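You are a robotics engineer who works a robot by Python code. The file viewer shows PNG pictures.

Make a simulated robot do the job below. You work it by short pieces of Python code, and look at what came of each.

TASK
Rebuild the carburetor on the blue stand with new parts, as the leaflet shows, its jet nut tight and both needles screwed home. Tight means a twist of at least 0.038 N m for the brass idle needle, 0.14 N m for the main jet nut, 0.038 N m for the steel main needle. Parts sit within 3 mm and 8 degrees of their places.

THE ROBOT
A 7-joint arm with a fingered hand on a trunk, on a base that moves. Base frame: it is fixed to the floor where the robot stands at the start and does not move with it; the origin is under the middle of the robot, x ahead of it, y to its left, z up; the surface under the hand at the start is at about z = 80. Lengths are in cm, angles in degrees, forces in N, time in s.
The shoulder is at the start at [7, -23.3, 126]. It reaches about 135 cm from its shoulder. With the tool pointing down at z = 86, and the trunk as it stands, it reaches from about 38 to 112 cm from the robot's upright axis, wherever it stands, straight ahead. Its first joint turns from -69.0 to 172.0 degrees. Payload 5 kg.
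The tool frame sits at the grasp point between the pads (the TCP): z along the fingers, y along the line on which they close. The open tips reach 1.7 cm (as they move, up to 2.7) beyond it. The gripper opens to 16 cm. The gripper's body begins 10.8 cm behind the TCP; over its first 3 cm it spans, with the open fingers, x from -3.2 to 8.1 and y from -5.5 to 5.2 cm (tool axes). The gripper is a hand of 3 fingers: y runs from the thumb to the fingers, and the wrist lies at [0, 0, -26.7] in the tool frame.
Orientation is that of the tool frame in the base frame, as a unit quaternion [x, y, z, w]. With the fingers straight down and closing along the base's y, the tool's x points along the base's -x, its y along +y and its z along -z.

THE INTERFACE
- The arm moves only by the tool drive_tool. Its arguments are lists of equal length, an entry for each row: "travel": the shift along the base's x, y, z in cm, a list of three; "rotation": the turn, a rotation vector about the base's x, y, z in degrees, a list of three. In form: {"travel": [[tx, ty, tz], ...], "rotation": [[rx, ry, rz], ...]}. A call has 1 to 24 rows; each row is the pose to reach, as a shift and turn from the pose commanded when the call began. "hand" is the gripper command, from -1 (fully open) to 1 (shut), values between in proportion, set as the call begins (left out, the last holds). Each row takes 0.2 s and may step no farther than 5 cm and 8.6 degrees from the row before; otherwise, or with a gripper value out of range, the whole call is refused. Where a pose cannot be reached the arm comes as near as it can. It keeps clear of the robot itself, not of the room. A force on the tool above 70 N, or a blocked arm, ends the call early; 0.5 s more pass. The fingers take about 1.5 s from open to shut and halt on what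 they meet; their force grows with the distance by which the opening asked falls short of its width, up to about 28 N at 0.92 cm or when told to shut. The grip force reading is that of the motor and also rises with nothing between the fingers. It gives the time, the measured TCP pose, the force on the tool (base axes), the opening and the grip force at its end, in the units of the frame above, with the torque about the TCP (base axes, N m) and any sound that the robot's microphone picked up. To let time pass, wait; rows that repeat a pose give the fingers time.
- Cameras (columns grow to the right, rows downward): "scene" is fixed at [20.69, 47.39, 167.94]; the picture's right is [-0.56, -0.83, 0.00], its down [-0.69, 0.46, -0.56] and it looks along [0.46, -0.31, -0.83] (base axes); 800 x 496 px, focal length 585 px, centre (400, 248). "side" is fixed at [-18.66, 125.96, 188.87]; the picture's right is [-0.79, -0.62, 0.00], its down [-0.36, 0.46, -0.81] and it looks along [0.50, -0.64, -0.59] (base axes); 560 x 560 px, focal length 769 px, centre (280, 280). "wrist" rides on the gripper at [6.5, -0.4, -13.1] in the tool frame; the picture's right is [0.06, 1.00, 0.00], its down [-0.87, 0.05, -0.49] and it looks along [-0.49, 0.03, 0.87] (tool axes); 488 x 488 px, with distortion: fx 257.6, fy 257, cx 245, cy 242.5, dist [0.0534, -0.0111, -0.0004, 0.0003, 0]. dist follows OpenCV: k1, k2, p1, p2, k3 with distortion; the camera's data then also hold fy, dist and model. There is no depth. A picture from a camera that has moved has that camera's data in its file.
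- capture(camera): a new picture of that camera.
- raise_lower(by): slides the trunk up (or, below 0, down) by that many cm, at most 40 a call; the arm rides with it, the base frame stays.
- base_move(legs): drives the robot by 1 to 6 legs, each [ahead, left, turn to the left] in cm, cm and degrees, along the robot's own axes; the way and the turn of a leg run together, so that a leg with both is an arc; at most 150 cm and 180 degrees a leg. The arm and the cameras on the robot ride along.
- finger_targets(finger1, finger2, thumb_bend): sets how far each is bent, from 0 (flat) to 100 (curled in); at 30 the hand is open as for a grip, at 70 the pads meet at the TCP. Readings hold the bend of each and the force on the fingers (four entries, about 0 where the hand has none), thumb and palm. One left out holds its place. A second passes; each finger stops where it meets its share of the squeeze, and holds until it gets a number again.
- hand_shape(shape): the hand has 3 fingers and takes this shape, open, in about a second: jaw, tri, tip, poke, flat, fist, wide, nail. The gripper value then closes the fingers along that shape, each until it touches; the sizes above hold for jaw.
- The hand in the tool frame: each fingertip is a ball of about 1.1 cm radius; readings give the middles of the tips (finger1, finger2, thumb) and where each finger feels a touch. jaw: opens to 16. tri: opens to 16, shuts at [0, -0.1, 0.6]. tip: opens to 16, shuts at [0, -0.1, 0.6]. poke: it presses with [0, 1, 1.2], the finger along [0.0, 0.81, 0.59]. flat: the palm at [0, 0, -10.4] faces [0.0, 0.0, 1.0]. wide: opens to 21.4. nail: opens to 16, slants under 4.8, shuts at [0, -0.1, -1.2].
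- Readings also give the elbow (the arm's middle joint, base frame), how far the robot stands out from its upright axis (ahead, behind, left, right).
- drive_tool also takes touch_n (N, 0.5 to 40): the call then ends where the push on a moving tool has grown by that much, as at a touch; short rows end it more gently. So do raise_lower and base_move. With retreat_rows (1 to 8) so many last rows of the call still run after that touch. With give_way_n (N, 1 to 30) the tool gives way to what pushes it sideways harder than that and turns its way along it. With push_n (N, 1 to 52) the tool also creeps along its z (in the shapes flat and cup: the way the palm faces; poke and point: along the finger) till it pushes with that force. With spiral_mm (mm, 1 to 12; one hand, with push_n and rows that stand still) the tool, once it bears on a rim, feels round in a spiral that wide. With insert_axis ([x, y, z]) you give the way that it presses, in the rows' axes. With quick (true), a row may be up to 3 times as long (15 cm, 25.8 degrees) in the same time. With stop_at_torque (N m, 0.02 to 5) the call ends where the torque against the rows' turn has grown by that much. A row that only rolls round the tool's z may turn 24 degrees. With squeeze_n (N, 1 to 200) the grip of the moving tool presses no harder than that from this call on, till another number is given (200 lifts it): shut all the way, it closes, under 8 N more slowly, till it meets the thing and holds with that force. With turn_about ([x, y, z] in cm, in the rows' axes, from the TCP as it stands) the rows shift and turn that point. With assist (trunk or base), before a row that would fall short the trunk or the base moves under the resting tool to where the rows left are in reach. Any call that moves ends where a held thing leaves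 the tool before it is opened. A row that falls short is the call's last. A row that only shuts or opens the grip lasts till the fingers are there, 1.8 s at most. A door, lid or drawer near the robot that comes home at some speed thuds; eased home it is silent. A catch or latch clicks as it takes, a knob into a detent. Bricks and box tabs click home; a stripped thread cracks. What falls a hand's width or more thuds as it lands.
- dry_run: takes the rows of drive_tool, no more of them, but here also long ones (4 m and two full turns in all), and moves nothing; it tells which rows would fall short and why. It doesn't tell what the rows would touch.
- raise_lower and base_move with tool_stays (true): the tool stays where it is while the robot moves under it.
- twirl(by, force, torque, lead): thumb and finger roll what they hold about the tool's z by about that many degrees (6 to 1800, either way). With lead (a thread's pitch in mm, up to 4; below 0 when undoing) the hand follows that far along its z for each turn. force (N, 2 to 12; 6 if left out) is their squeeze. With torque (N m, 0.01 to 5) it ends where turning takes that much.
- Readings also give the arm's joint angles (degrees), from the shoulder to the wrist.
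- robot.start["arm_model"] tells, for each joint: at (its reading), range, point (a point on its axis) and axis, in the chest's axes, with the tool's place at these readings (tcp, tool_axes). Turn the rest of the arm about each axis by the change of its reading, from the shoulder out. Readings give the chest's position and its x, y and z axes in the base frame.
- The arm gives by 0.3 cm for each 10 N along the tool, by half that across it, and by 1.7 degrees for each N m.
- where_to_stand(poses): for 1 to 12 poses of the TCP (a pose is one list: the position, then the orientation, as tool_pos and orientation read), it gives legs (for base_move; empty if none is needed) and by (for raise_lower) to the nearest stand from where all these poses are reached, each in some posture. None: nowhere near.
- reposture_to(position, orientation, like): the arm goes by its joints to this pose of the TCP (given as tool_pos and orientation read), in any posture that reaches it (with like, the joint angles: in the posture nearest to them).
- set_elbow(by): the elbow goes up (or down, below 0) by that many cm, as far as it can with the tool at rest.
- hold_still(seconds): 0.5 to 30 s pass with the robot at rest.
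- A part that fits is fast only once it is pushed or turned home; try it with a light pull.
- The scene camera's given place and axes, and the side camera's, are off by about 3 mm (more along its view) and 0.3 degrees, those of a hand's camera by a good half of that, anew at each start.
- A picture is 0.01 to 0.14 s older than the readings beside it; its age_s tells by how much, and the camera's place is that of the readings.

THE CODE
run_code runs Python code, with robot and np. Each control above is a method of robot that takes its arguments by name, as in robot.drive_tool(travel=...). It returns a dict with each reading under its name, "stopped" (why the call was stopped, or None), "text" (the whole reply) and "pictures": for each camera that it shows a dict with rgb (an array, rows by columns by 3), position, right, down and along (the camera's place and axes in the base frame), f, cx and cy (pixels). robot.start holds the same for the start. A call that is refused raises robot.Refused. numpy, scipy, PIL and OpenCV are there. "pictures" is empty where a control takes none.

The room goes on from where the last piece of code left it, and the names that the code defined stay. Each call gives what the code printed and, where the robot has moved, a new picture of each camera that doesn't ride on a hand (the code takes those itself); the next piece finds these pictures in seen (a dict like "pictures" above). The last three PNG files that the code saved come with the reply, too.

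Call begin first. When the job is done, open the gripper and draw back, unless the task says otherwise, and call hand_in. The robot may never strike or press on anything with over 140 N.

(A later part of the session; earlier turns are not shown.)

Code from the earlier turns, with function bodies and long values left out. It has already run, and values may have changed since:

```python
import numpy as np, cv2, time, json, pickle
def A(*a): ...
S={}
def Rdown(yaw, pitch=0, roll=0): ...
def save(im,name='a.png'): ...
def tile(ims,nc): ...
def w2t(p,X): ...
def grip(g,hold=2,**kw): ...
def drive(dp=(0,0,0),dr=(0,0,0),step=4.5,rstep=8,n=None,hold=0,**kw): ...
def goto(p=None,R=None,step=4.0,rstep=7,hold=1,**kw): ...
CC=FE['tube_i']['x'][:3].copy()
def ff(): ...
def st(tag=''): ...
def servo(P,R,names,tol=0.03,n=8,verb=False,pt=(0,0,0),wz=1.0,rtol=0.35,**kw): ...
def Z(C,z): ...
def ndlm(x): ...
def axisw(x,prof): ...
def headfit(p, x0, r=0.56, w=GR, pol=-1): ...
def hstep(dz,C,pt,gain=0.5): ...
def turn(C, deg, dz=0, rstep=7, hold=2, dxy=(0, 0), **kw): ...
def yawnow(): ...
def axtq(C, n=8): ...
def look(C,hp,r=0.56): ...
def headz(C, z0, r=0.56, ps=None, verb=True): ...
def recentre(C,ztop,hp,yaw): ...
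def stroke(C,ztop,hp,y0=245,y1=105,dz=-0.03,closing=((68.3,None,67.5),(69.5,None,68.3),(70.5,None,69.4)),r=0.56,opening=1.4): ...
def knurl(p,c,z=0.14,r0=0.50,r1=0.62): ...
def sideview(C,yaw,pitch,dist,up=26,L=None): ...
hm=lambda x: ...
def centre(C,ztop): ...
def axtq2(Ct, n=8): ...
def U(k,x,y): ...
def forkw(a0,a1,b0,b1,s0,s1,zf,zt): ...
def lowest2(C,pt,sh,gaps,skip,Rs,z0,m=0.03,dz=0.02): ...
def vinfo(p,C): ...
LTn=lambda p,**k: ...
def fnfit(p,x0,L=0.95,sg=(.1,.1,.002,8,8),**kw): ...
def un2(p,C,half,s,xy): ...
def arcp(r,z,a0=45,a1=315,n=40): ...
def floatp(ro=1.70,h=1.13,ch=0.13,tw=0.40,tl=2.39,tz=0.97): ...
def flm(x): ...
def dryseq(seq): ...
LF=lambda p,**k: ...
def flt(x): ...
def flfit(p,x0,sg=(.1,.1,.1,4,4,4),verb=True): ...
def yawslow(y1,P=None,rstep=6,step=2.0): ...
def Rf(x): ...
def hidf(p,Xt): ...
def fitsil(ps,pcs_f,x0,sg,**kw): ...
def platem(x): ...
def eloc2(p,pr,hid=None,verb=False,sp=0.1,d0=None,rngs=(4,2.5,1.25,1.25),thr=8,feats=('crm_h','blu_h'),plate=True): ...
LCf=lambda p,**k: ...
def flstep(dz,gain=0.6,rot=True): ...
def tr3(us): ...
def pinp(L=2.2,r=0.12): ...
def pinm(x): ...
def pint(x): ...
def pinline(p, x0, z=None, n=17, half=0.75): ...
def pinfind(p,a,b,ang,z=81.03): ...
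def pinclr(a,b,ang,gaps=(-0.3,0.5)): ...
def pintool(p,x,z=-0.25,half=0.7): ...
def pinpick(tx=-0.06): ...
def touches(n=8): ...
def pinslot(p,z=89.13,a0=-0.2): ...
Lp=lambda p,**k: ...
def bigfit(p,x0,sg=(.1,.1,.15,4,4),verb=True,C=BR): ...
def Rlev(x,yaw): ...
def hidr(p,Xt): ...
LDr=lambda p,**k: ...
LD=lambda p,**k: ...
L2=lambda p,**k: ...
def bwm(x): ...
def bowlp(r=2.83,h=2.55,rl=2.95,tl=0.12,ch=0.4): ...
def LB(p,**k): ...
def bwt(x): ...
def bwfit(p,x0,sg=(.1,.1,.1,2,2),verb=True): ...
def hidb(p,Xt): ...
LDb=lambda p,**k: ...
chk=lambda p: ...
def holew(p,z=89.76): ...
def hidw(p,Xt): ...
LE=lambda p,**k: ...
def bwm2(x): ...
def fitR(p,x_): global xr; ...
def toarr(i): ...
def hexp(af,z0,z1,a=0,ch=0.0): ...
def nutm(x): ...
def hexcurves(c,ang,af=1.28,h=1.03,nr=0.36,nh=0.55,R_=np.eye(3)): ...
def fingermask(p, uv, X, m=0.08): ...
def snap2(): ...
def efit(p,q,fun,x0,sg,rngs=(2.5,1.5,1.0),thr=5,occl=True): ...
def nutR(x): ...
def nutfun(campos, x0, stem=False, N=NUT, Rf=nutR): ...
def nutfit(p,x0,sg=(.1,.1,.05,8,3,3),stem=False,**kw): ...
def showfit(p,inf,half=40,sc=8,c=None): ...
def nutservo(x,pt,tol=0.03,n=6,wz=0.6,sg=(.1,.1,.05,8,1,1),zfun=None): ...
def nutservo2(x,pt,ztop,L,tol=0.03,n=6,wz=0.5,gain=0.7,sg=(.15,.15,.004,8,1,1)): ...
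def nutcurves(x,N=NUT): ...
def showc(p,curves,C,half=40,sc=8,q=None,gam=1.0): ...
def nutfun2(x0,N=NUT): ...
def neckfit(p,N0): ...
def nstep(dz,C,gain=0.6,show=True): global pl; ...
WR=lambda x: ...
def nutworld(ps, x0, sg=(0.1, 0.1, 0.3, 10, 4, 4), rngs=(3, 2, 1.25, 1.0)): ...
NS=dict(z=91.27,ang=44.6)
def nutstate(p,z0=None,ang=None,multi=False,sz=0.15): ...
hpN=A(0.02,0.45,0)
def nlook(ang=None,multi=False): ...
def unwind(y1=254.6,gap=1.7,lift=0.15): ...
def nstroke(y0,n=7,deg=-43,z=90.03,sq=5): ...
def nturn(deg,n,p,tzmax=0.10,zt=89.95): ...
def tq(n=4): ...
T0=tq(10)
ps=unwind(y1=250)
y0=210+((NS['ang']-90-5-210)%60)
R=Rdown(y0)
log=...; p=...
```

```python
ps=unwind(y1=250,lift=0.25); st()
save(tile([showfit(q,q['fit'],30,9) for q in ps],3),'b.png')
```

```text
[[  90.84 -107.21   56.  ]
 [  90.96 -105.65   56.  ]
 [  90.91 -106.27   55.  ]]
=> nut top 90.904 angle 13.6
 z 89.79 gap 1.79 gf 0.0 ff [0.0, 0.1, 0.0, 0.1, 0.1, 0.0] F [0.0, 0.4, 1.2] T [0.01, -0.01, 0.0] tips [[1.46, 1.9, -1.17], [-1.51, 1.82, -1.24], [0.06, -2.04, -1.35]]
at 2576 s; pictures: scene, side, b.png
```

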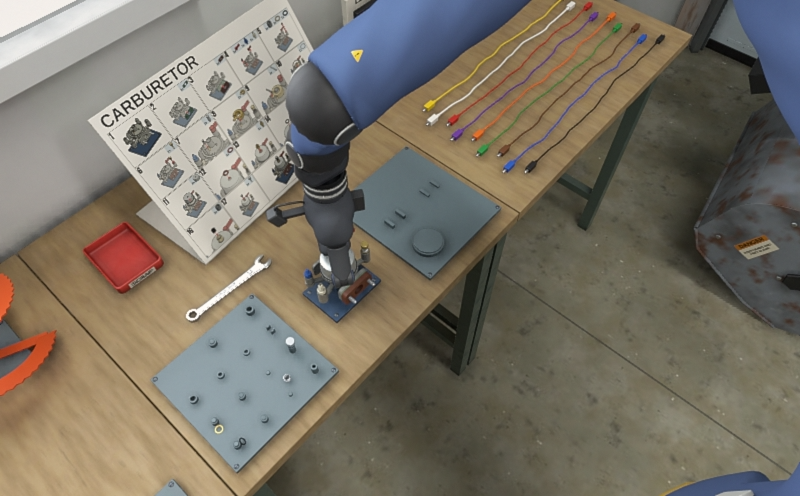

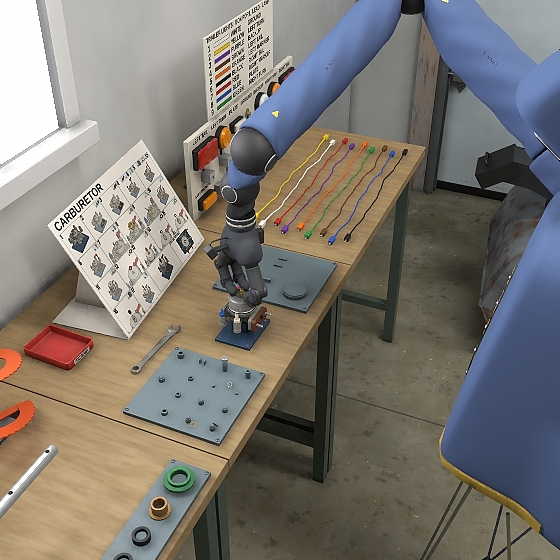

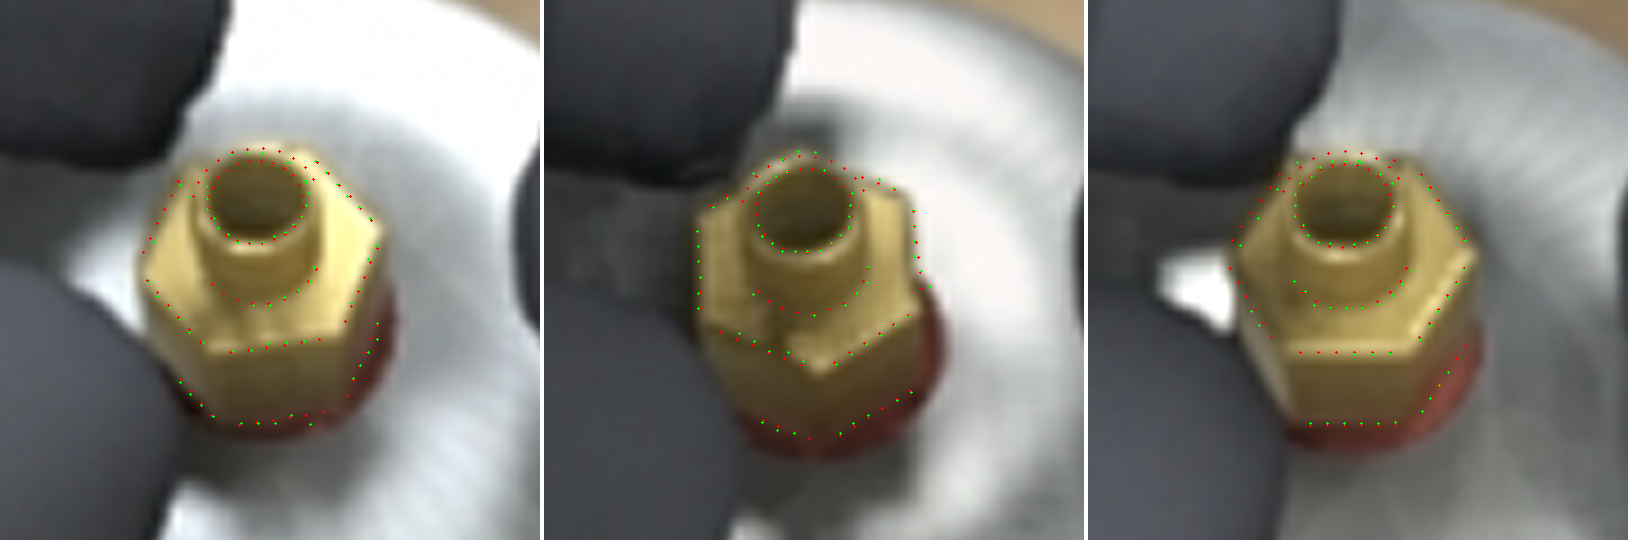

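```python
drive(A(0,0,2.0),step=0.7); grip(1.35,hold=3)
hq=A(-0.79,0,-0.50); R=Rdown(223.6)
goto(Z(CC,NS['z']+1.2)-R@hq,R,step=1,rstep=6)
p=servo(Z(CC,NS['z']+0.6),R,LE,pt=hq,tol=0.05,wz=0.5,n=4)
p=servo(Z(CC,NS['z']),R,LE,pt=hq,tol=0.035,wz=0.7,n=6)
p=nlook(); st(); T0=axtq2(hq,10); print(T0)
save(showfit(p,p['fit'],40,10))
```

```text
servo end [0.069 0.021 0.047] [ 0.04  -0.005  0.135] it 4 n 9
servo end [0.009 0.001 0.018] [ 0.081 -0.024  0.08 ] it 2 n 8
yaw -136 tcpz 90.39 nut z 90.91 rel -4.0 48 8 c [-0.78  0.   -0.52] ff [0.0, 0.0, 0.0] gap 1.43 F [-0.1, 0.2, -0.7] Tz -0.03  
 z 90.35 gap 1.43 gf 0.1 ff [0.0, 0.0, 0.0, 0.0, 0.0, 0.1] F [-0.1, 0.2, -0.7] T [0.0, 0.0, -0.03] tips [[1.45, 1.7, -1.24], [-1.49, 1.85, -1.21], [0.01, -1.92, -1.37]]  
(-0.003, array([-0.1, -0. ,  0. ]))
at 2589 s; pictures: scene, side, a.png
```

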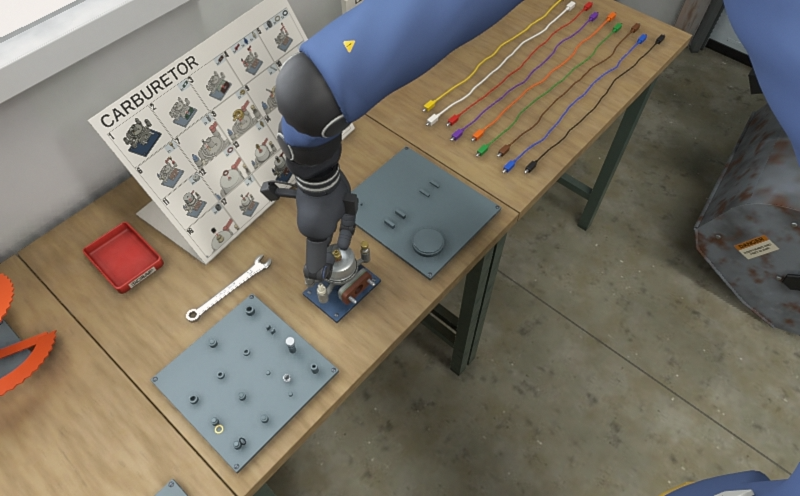

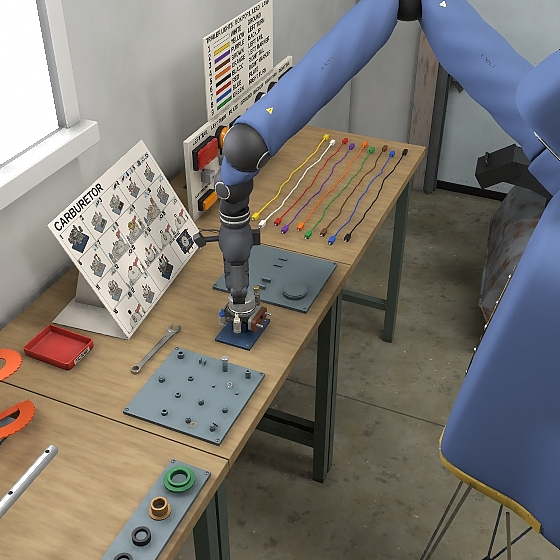

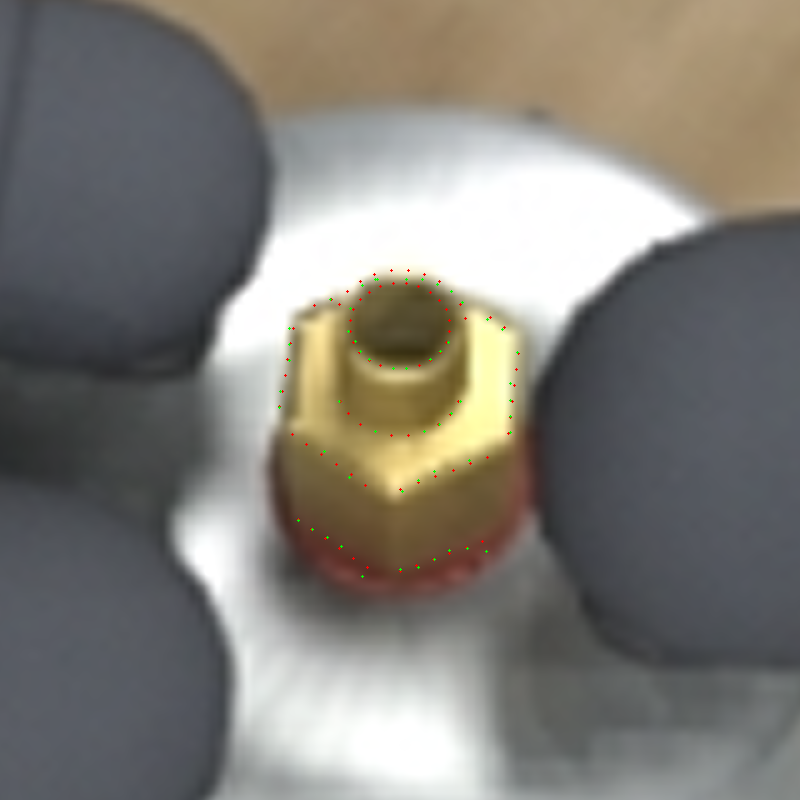

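```python
def qlook(n=5):
    p=snap2(); k=LE(p); c=w2t(p,Z(CC,90.9)); p['c']=c; t=axtq2(A(c[0],c[1],c[2]),n); p['t']=t
    print('yaw %.1f'%(yawnow()%360),k,'c',c.round(2),'ff',[ff()[k] for k in(0,1,4)],'gap',S['r']['finger_gap'],'gf',S['r']['gripper_force'],'T',t,'touch',[t for t in S['r'].get('touch',[]) if t],S['r'].get('sound') or '',S['r']['stopped'] or ''); return p
def qturn(deg,p,dz=0):
    F=p['t'][1]; d=np.clip(F[:2]*0.008,-0.05,0.05)
    r=turn(S['cp']+S['cR']@A(-0.79,0,-0.5),deg,dz=dz,dxy=d,rstep=3,hold=2); 
    if S['r'].get('sound'): print('SOUND',S['r']['sound'])
    return qlook()
grip(0.95,hold=2); drive(hand=1,hold=5,squeeze_n=10); p=qlook(); log=[p]
for i in range(4):
    p=qturn(-4,p); log.append(p)
    if p['t'][0]>0.09: break
save(tile([showc(q,[],A(-0.79,0,-0.5),32,7) for q in log],3))
```

```text
yaw 223.5 8 c [-0.78  0.03 -0.47] ff [0.0, 6.4, 7.7] gap 0.18 gf 10.4 T (0.023, array([-1. ,  0.7,  0.3])) touch [[-1.11, 0.62, -0.17], [-0.54, -0.76, -0.18]]  
yaw 219.5 7 c [-0.76  0.04 -0.51] ff [0.0, 6.5, 7.9] gap 0.17 gf 9.9 T (0.043, array([-0.7,  1.3,  0.7])) touch [[-1.11, 0.7, -0.15], [-0.54, -0.71, -0.18]]  
yaw 215.5 6 c [-0.77  0.03 -0.52] ff [0.1, 7.3, 8.3] gap 0.16 gf 10.6 T (0.052, array([-2.8, -0.6,  1.2])) touch [[-1.22, 0.69, -0.14], [-0.44, -0.59, -0.23]]  
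yaw 211.5 4 c [-0.93  0.07 -0.44] ff [0.0, 7.2, 8.0] gap 0.15 gf 10.0 T (0.053, array([0.1, 0.8, 0.8])) touch [[-1.08, 0.76, -0.32], [-0.45, -0.61, -0.16]]  
yaw 207.5 5 c [-0.9   0.03 -0.59] ff [0.0, 7.4, 7.9] gap 0.18 gf 10.2 T (0.062, array([0. , 0.6, 0.7])) touch [[-1.07, 0.69, -0.24], [-0.48, -0.46, -0.22]]
at 2608 s; pictures: scene, side, a.png
```

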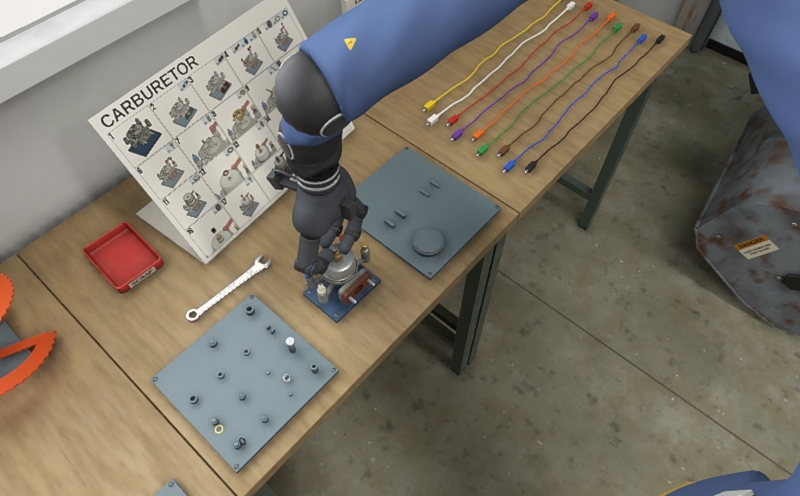

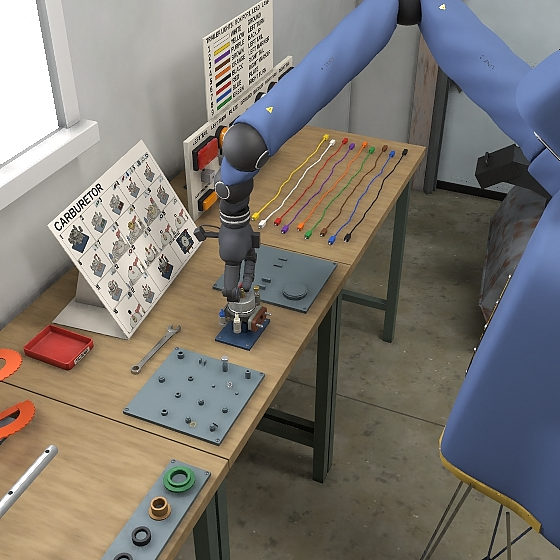

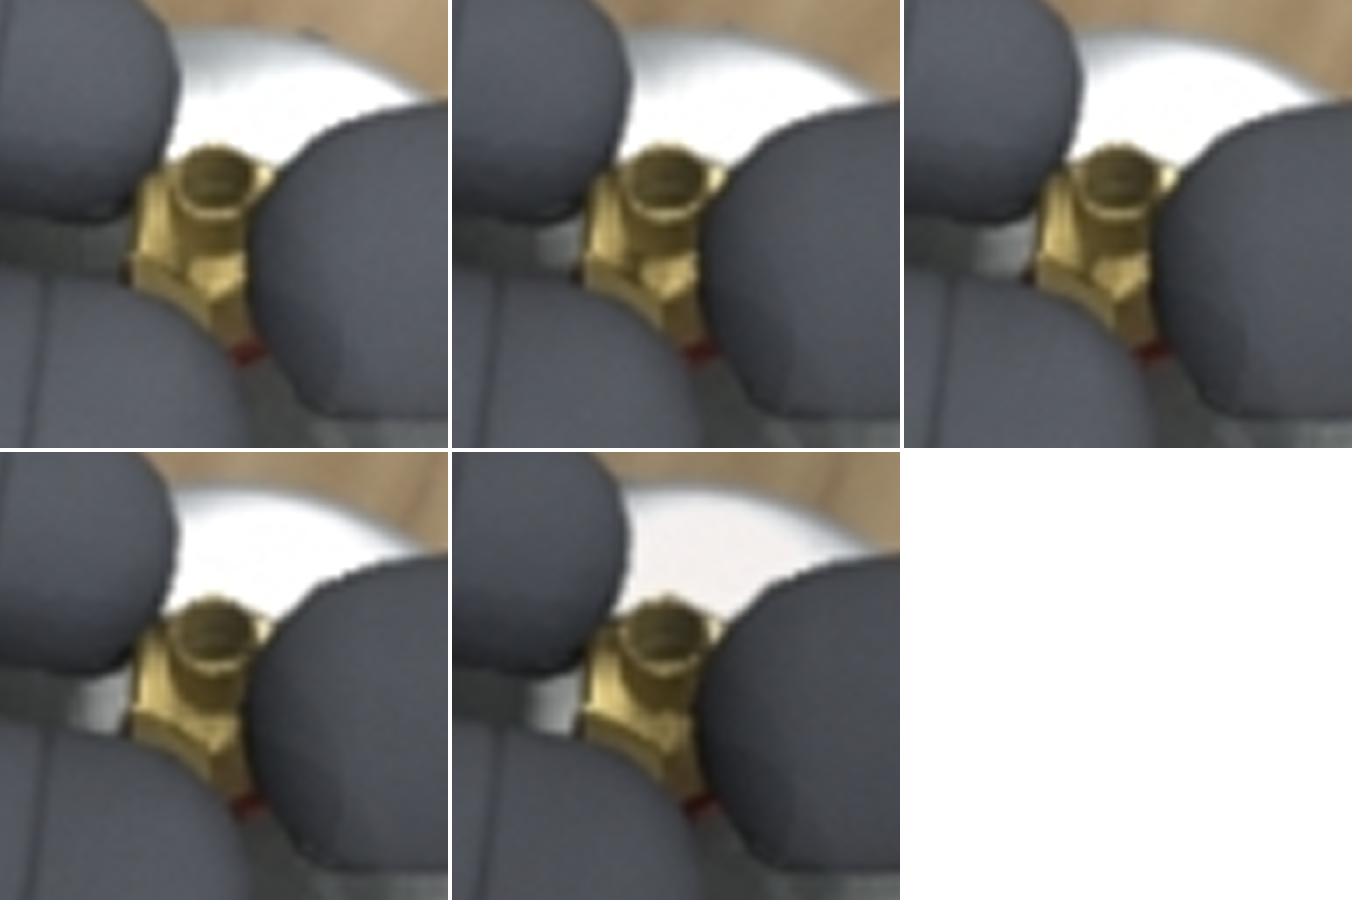

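```python
drive(hand=1,hold=4,squeeze_n=22); p=qlook(); log=[p]
for i in range(7):
    p=qturn(-4,p); log.append(p)
    if p['t'][0]>0.18 or S['r'].get('sound') or min(ff()[1],ff()[4])<6: break
save(tile([showc(q,[],A(-0.79,0,-0.5),30,7) for q in log],4))
```

```text
yaw 207.5 5 c [-0.91  0.07 -0.53] ff [0.1, 14.7, 18.3] gap 0.01 gf 22.0 T (0.061, array([-0.9,  2.4,  1.4])) touch [[-1.16, 0.76, -0.1], [-0.41, -0.61, -0.13]]  
yaw 203.5 8 c [-0.76  0.11 -0.46] ff [0.0, 15.8, 17.3] gap 0.01 gf 21.9 T (0.071, array([-0.2,  0.9,  0.8])) touch [[-1.11, 0.71, -0.11], [-0.44, -0.59, -0.09]]  
yaw 199.5 7 c [-0.75  0.13 -0.51] ff [0.0, 16.7, 17.4] gap 0.01 gf 22.0 T (0.067, array([-0.3,  0. ,  3.2])) touch [[-1.09, 0.69, -0.05], [-0.35, -0.58, -0.08]]  
yaw 195.5 5 c [-0.76  0.12 -0.49] ff [0.1, 16.4, 17.7] gap 0.01 gf 22.6 T (0.084, array([-0.1,  0.3,  2.9])) touch [[-1.11, 0.64, -0.14], [-0.43, -0.55, -0.11]]  
yaw 191.5 6 c [-0.75  0.12 -0.53] ff [0.1, 16.9, 17.5] gap 0.01 gf 22.1 T (0.077, array([ 0.5, -0.3,  3.6])) touch [[-1.03, 0.7, -0.02], [-0.36, -0.54, -0.14]]  
yaw 187.5 6 c [-0.75  0.11 -0.51] ff [0.1, 16.6, 17.5] gap 0.01 gf 21.8 T (0.107, array([-0.2,  0. ,  0.9])) touch [[-1.03, 0.7, -0.12], [-0.37, -0.59, -0.08]]  
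yaw 183.5 6 c [-0.75  0.11 -0.49] ff [0.1, 15.9, 17.9] gap 0.01 gf 21.5 T (0.089, array([-0.7,  0.8,  0.7])) touch [[-1.09, 0.69, -0.09], [-0.37, -0.63, -0.09]]  
yaw 179.5 5 c [-0.75  0.12 -0.51] ff [0.0, 16.2, 18.8] gap 0.01 gf 21.6 T (0.116, array([-1.1,  1.5,  3. ])) touch [[-1.14, 0.61, -0.12], [-0.41, -0.58, -0.11]]
at 2636 s; pictures: scene, side, a.png
```

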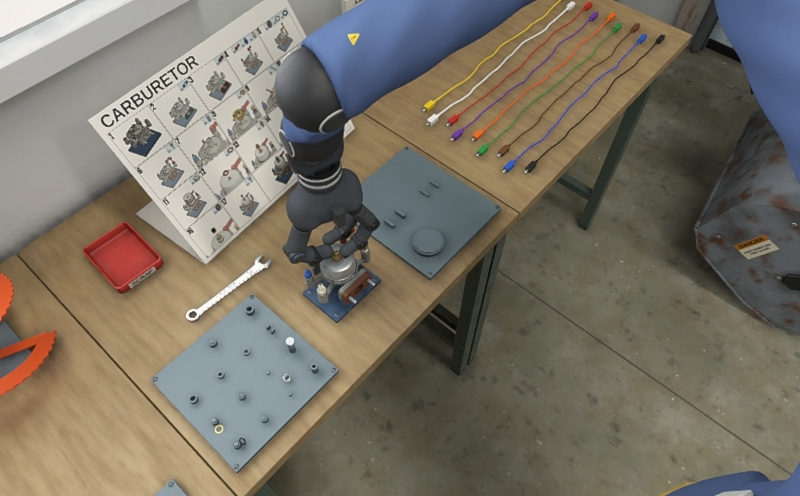

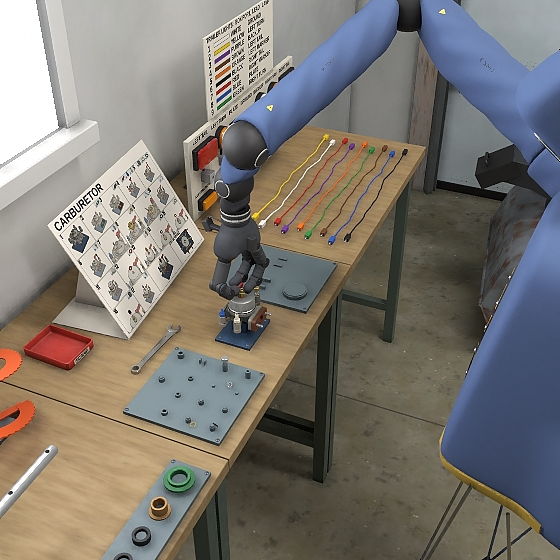

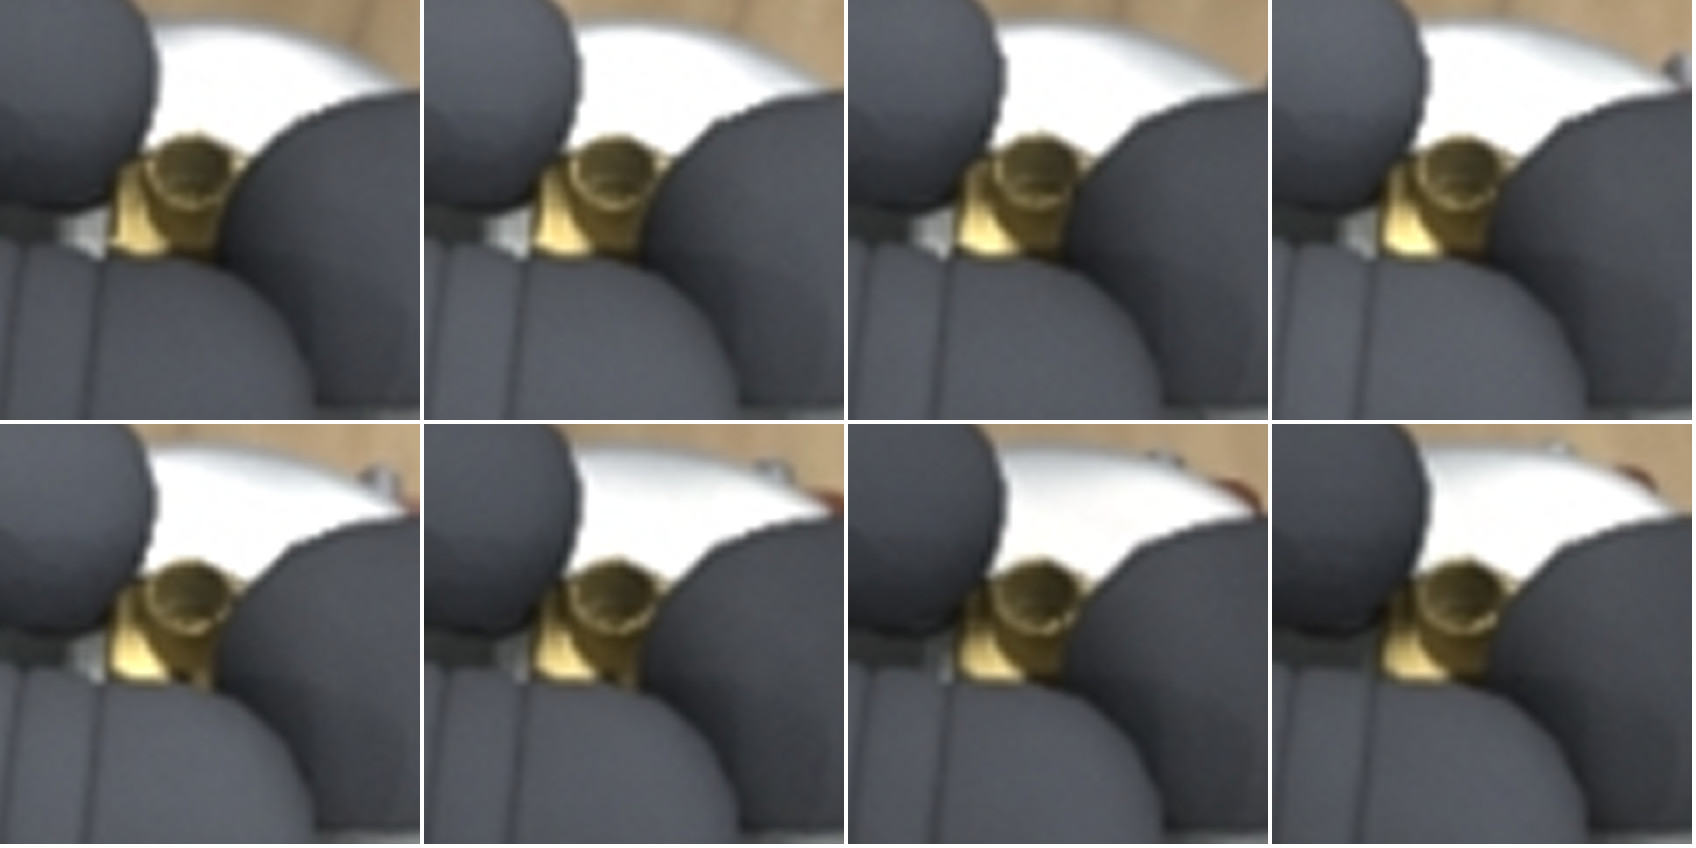

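```python
log=[]; ts=[]
for i in range(10):
    p=qturn(-5,p); log.append(p); ts.append(p['t'][0])
    if (len(ts)>1 and np.mean(ts[-2:])>0.18) or ts[-1]>0.21 or S['r'].get('sound') or min(ff()[1],ff()[4])<6 or (len(ts)>2 and ts[-1]<max(ts)-0.05): break
save(tile([showc(q,[],A(-0.79,0,-0.5),30,7) for q in log[-8:]],4))
```

```text
yaw 174.5 3 c [-0.9   0.08 -0.61] ff [0.0, 16.7, 17.8] gap 0.01 gf 21.8 T (0.092, array([-0.7, -0. ,  2.7])) touch [[-1.14, 0.67, -0.11], [-0.41, -0.56, -0.06]]  
yaw 169.5 5 c [-0.77  0.13 -0.38] ff [0.0, 15.6, 18.4] gap 0.01 gf 22.3 T (0.117, array([-0.9,  1.7,  0.8])) touch [[-1.13, 0.73, -0.06], [-0.41, -0.65, -0.03]]  
yaw 164.5 3 c [-0.89  0.11 -0.68] ff [0.0, 16.5, 18.1] gap 0.01 gf 21.7 T (0.13, array([ 1.7, -0.7,  4.1])) touch [[-1.07, 0.73, -0.11], [-0.42, -0.64, -0.09]]  
yaw 159.5 8 c [-0.77  0.1  -0.39] ff [0.0, 17.2, 17.1] gap 0.01 gf 21.8 T (0.145, array([ 1.6, -2.1,  3.6])) touch [[-1.08, 0.82, -0.13], [-0.43, -0.6, -0.06]]  
yaw 154.5 8 c [-0.76  0.1  -0.4 ] ff [0.1, 16.1, 18.2] gap 0.01 gf 21.8 T (0.138, array([0.1, 0.8, 3.2])) touch [[-1.07, 0.68, -0.05], [-0.37, -0.65, -0.07]]  
yaw 149.5 8 c [-0.77  0.09 -0.41] ff [0.0, 16.3, 18.1] gap 0.01 gf 22.4 T (0.14, array([0.3, 0.4, 3.2])) touch [[-1.12, 0.63, -0.07], [-0.41, -0.64, -0.1]]  
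yaw 144.5 9 c [-0.76  0.09 -0.42] ff [0.0, 16.7, 17.8] gap 0.01 gf 22.1 T (0.16, array([ 0.6, -0.7,  3.4])) touch [[-1.17, 0.81, -0.15], [-0.47, -0.63, -0.11]]  
yaw 139.5 9 c [-0.75  0.08 -0.38] ff [0.0, 16.9, 17.3] gap 0.01 gf 21.7 T (0.172, array([ 1.5, -2.3,  1.6])) touch [[-1.09, 0.85, -0.11], [-0.36, -0.62, -0.07]]  
yaw 134.5 9 c [-0.73  0.07 -0.38] ff [0.1, 16.3, 20.2] gap 0.01 gf 22.4 T (0.153, array([1.5, 1.8, 3.8])) touch [[-1.0, 0.81, -0.04], [-0.4, -0.6, -0.11]]  
yaw 129.5 8 c [-0.78  0.08 -0.37] ff [0.0, 17.9, 17.8] gap 0.01 gf 22.2 T (0.141, array([-0.2, -1.5,  2.6])) touch [[-1.03, 0.83, -0.13], [-0.52, -0.63, 0.03]]
at 2670 s; pictures: scene, side, a.png
```

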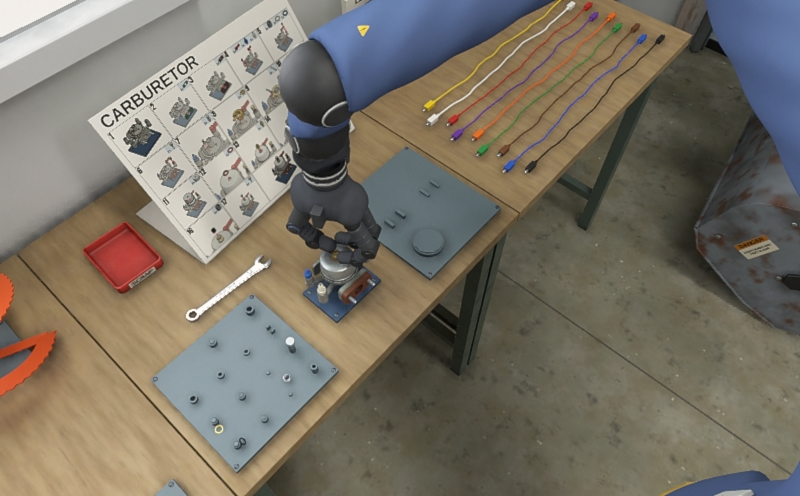

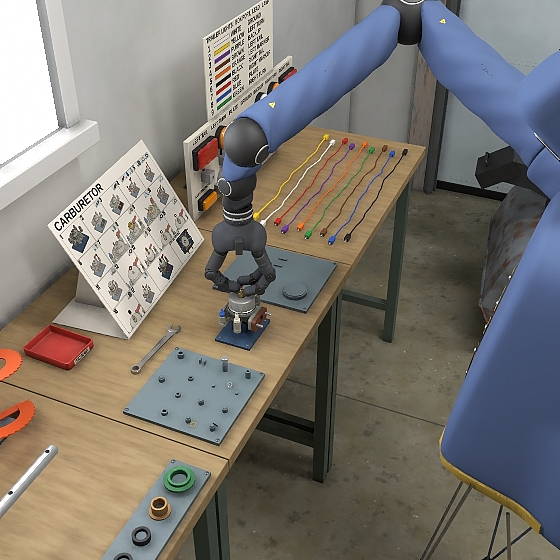

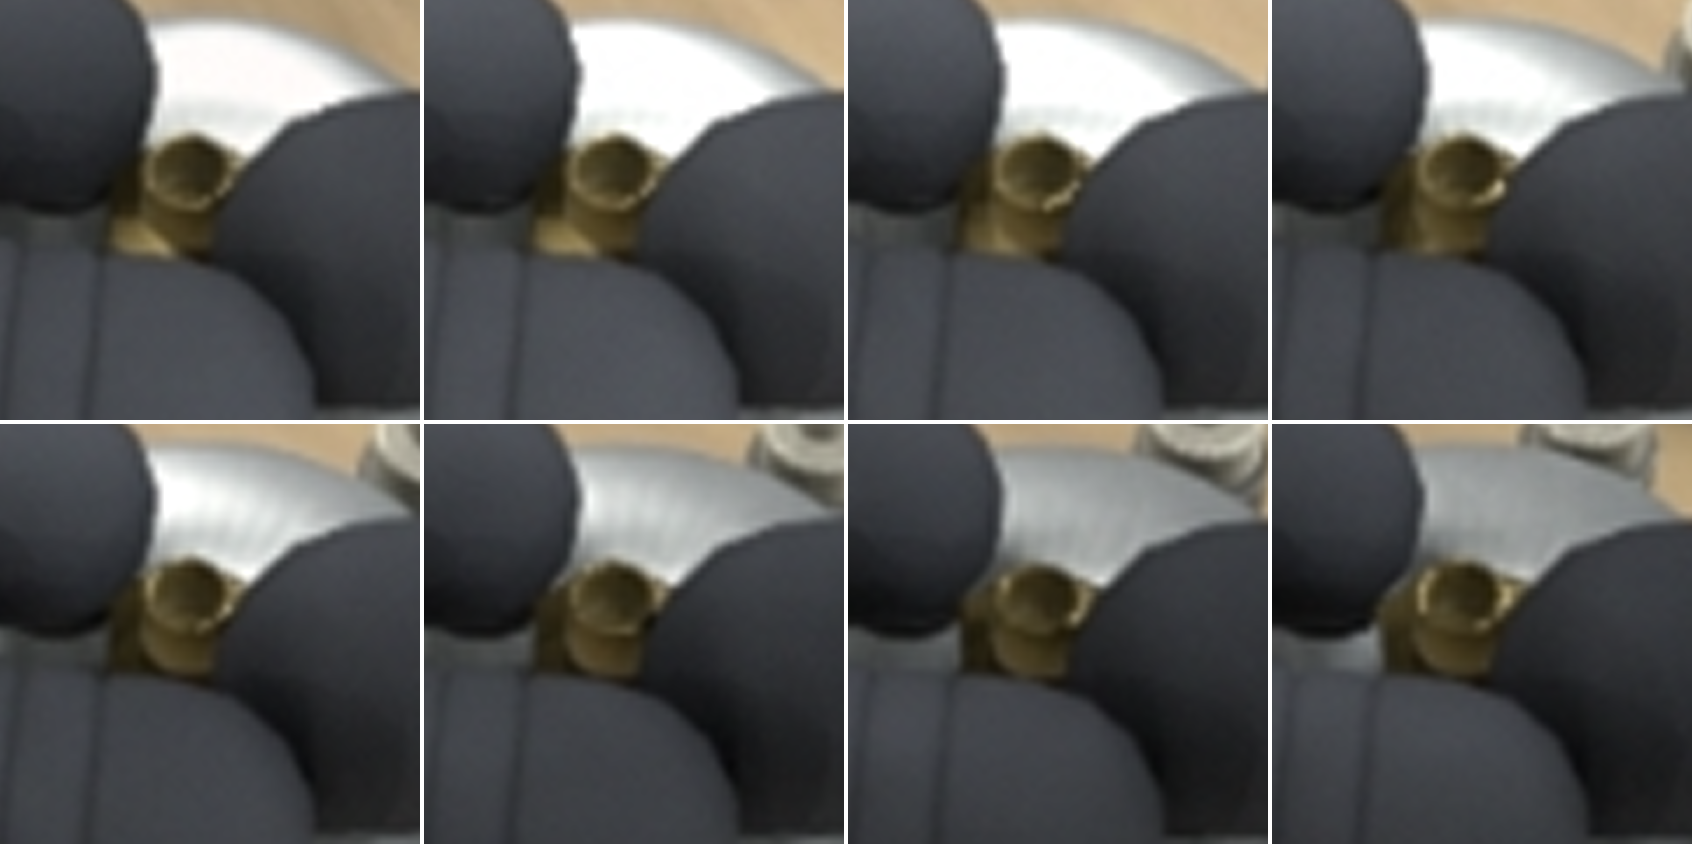

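```python
turn(S['cp']+S['cR']@A(-0.79,0,-0.5),3,rstep=3,hold=1)
grip(1.7,hold=3); drive(A(0,0,0.3),hold=1); st()
p=servo(Z(CC,NS['z']+0.2),Rdown(132.5),LE,pt=A(0,0.1,-0.5),tol=0.08,wz=0.5,n=3)
ps=unwind(y1=250,lift=0.0)
save(tile([showfit(q,q['fit'],30,9) for q in ps],3),'b.png')
```

```text
z 90.81 gap 1.64 gf 0.1 ff [0.0, 0.1, 0.1, 0.0, 0.0, 0.0] F [-0.2, 0.1, 0.6] T [-0.02, 0.0, 0.0] tips [[1.54, 1.92, -1.19], [-1.53, 1.93, -1.09], [0.0, -2.12, -1.26]]  
servo end [ 0.03  -0.006  0.06 ] [ 0.068  0.166 -0.096] it 1 n 8
[[90.94 -6.01 56.  ]
 [90.84 -0.03 36.  ]
 [90.91 -5.79 53.  ]]
=> nut top 90.908 angle -4.5
at 2679 s; pictures: scene, side, b.png
```

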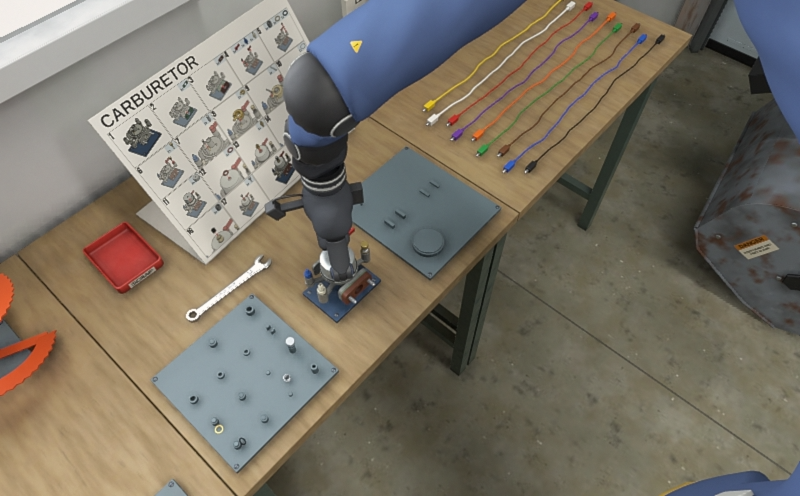

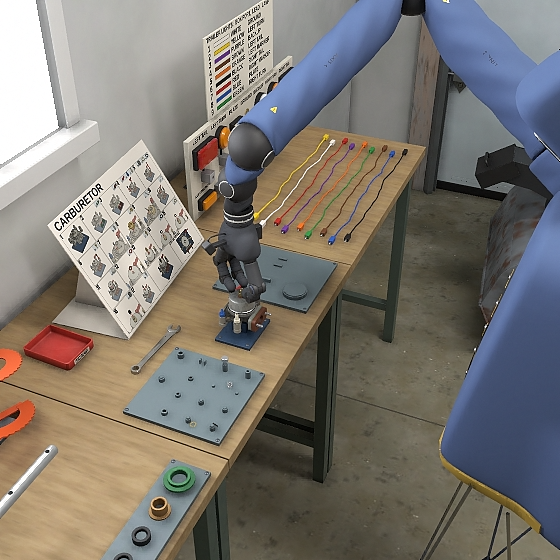

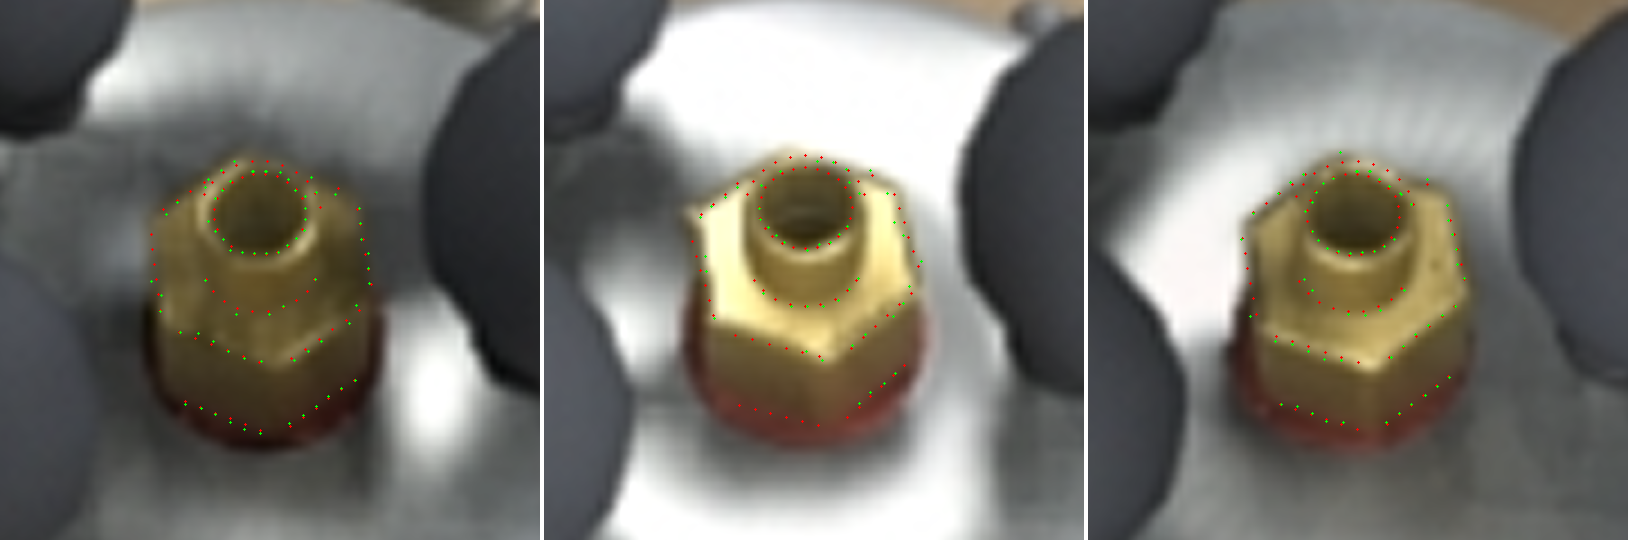

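```python
NS['ang']=-5.5; drive(A(0,0,0.6)); R=Rdown(206); grip(1.35,hold=3)
goto(Z(CC,NS['z']+1.4)-R@hq,R,step=1,rstep=6)
p=servo(Z(CC,NS['z']+0.5),R,LE,pt=hq,tol=0.06,wz=0.5,n=3)
p=servo(Z(CC,NS['z']),R,LE,pt=A(-0.79,0.04,-0.52),tol=0.035,wz=0.7,n=6)
p=nlook(); T0=axtq2(hq,10); print(T0)
grip(0.95,hold=2); drive(hand=1,hold=4,squeeze_n=12); drive(hand=1,hold=4,squeeze_n=28); p=qlook(); log=[p]; ts=[]
for i in range(8):
    p=qturn(-4,p); log.append(p); ts.append(p['t'][0])
    if (len(ts)>1 and np.mean(ts[-2:])>0.185) or ts[-1]>0.215 or S['r'].get('sound') or min(ff()[1],ff()[4])<6 or (len(ts)>2 and ts[-1]<max(ts)-0.05): break
print(axtq2(A(-0.77,0.1,-0.5),16))
save(tile([showc(q,[],A(-0.79,0,-0.5),30,7) for q in log[-8:]],4))
```

```text
servo end [-0.107 -0.042  0.043] [0.165 0.154 0.145] it 3 n 5
servo end [ 0.112  0.071 -0.014] [-0.166 -0.038 -0.007] it 6 n 8
yaw -154 tcpz 90.38 nut z 90.60 rel 10.9 36 5 c [-0.81  0.03 -0.23] ff [0.0, 0.1, 0.0] gap 1.25 F [0.6, 0.7, -0.8] Tz 0.0  
(0.006, array([ 0. , -0. ,  0.1]))
yaw 206.1 8 c [-0.65  0.14 -0.41] ff [0.1, 16.7, 24.1] gap 0.0 gf 27.9 T (0.021, array([-2.3,  3.9,  2.7])) touch [[-0.9, 0.75, -0.13], [-0.5, -0.54, -0.13]]  
yaw 202.1 9 c [-0.62  0.18 -0.41] ff [0.0, 18.9, 24.7] gap 0.0 gf 27.7 T (0.152, array([-1. ,  1.6,  3.2])) touch [[-1.04, 0.85, 0.01], [-0.34, -0.56, -0.22]]  
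yaw 198.1 7 c [-0.62  0.18 -0.42] ff [0.1, 18.3, 25.1] gap 0.0 gf 27.9 T (0.157, array([-0.7,  3. ,  3.2])) touch [[-0.97, 0.77, -0.01], [-0.21, -0.49, -0.24]]  
yaw 194.1 5 c [-0.63  0.18 -0.44] ff [0.1, 18.7, 25.0] gap 0.0 gf 28.2 T (0.159, array([-0.5,  2. ,  3.7])) touch [[-1.02, 0.75, 0.01], [-0.19, -0.45, -0.13]]  
yaw 190.1 6 c [-0.61  0.18 -0.44] ff [0.0, 18.1, 26.6] gap 0.0 gf 27.7 T (0.178, array([1.8, 4.8, 3.1])) touch [[-1.0, 0.81, -0.02], [-0.21, -0.55, -0.16]]  
yaw 186.1 5 c [-0.62  0.17 -0.43] ff [0.1, 19.4, 25.7] gap 0.0 gf 27.8 T (0.19, array([-0.2,  1.6,  3.5])) touch [[-1.0, 0.85, 0.06], [-0.14, -0.64, -0.14]]  
yaw 182.1 7 c [-0.62  0.18 -0.42] ff [0.0, 19.8, 25.6] gap 0.0 gf 28.0 T (0.188, array([-0.4,  1.8,  3. ])) touch [[-1.04, 0.77, -0.04], [-0.13, -0.54, -0.21]]  
(0.119, array([-0.2,  1.6,  3. ]))
at 2728 s; pictures: scene, side, a.png
```

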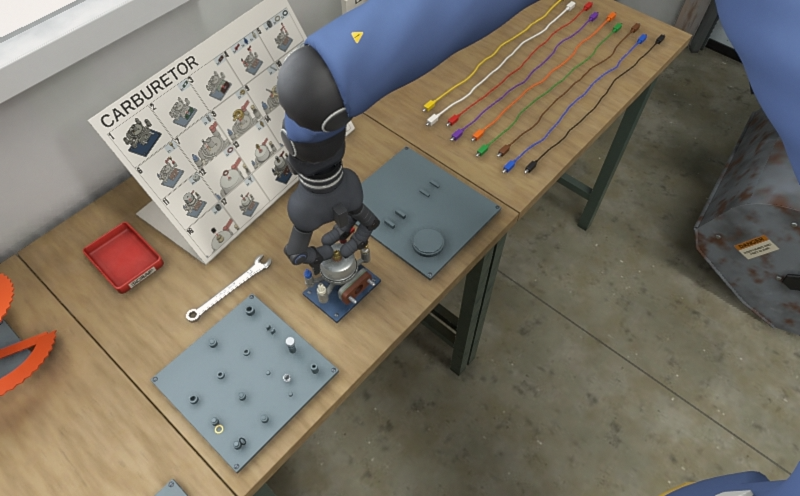

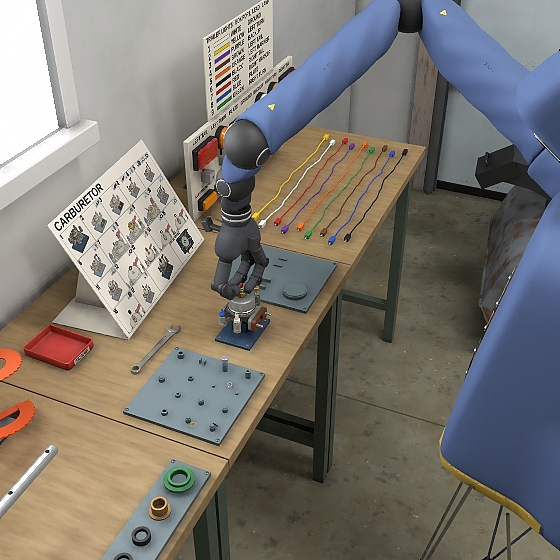

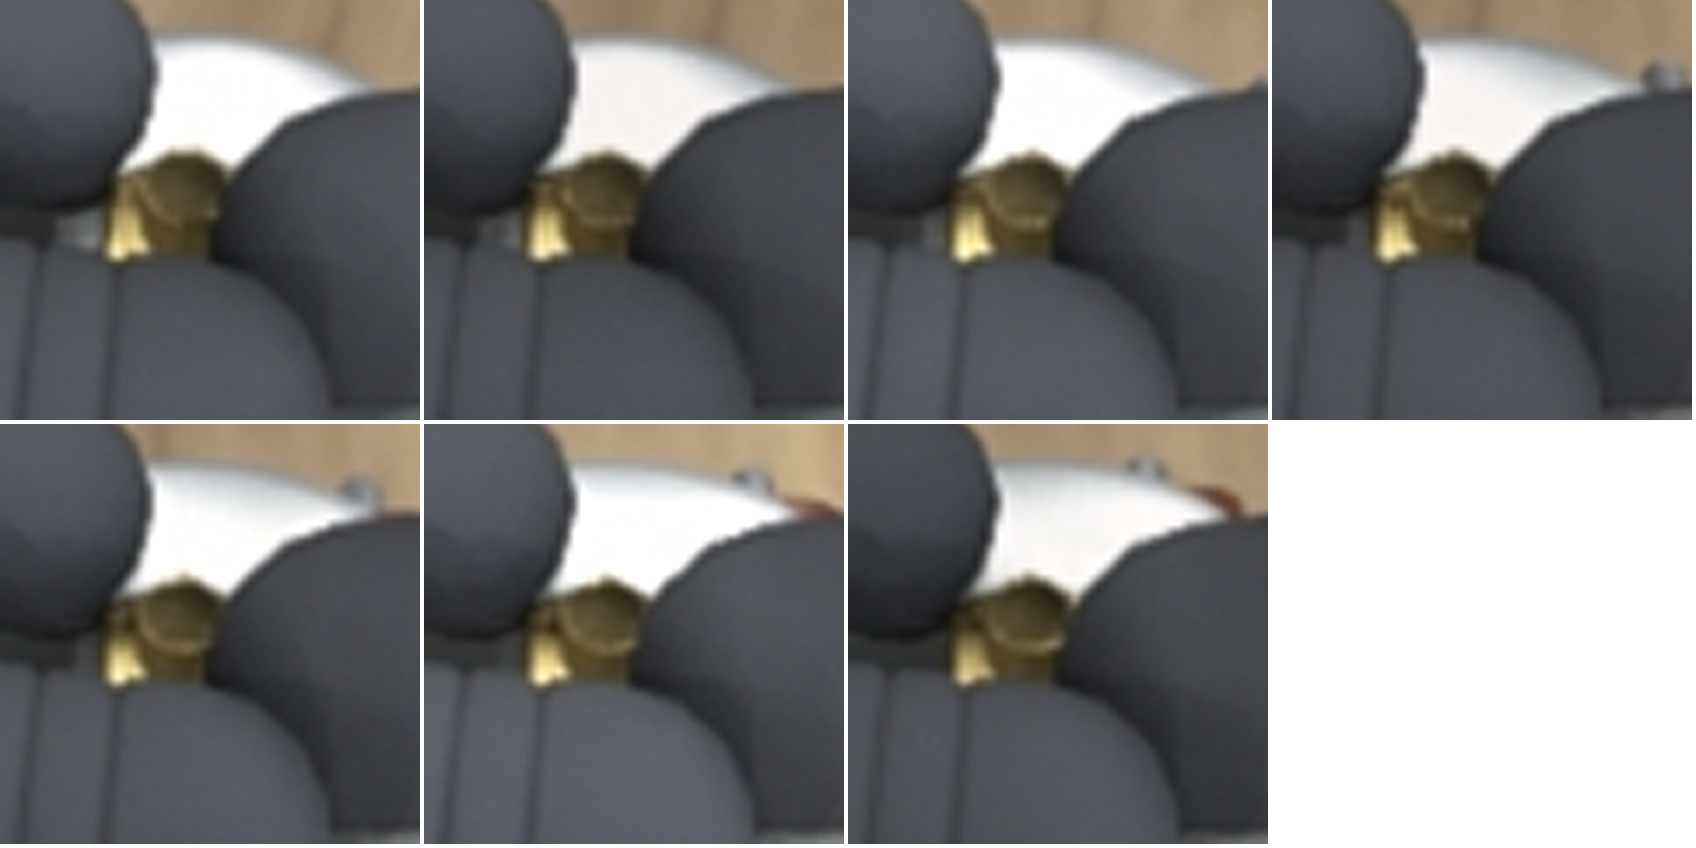

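```python
print(axtq2(A(-0.62,0.18,-0.5),6))
grip(1.7,hold=3); drive(A(0,0,0.3),hold=1); st()
p=servo(Z(CC,NS['z']+0.3),Rdown(182),LE,pt=A(0,0.1,-0.5),tol=0.1,wz=0.5,n=2)
NS['ang']=-27
ps=unwind(y1=250,lift=0.0)
save(tile([showfit(q,q['fit'],30,9) for q in ps],3),'b.png')
```

```text
(0.086, array([-0.3,  1.5,  2.9]))
 z 90.7 gap 1.63 gf 0.1 ff [0.0, 0.0, 0.1, 0.1, 0.0, 0.0] F [0.2, 0.1, 0.4] T [-0.02, -0.02, -0.01] tips [[1.46, 1.79, -1.2], [-1.45, 2.01, -1.17], [0.04, -2.11, -1.27]]  
servo end [ 0.018 -0.047  0.033] [ 0.069 -0.128  0.025] it 1 n 6
[[ 90.89 -18.55  43.  ]
 [ 90.91 -23.24  52.  ]]
=> nut top 90.901 angle -21.1
at 2738 s; pictures: scene, side, b.png
```

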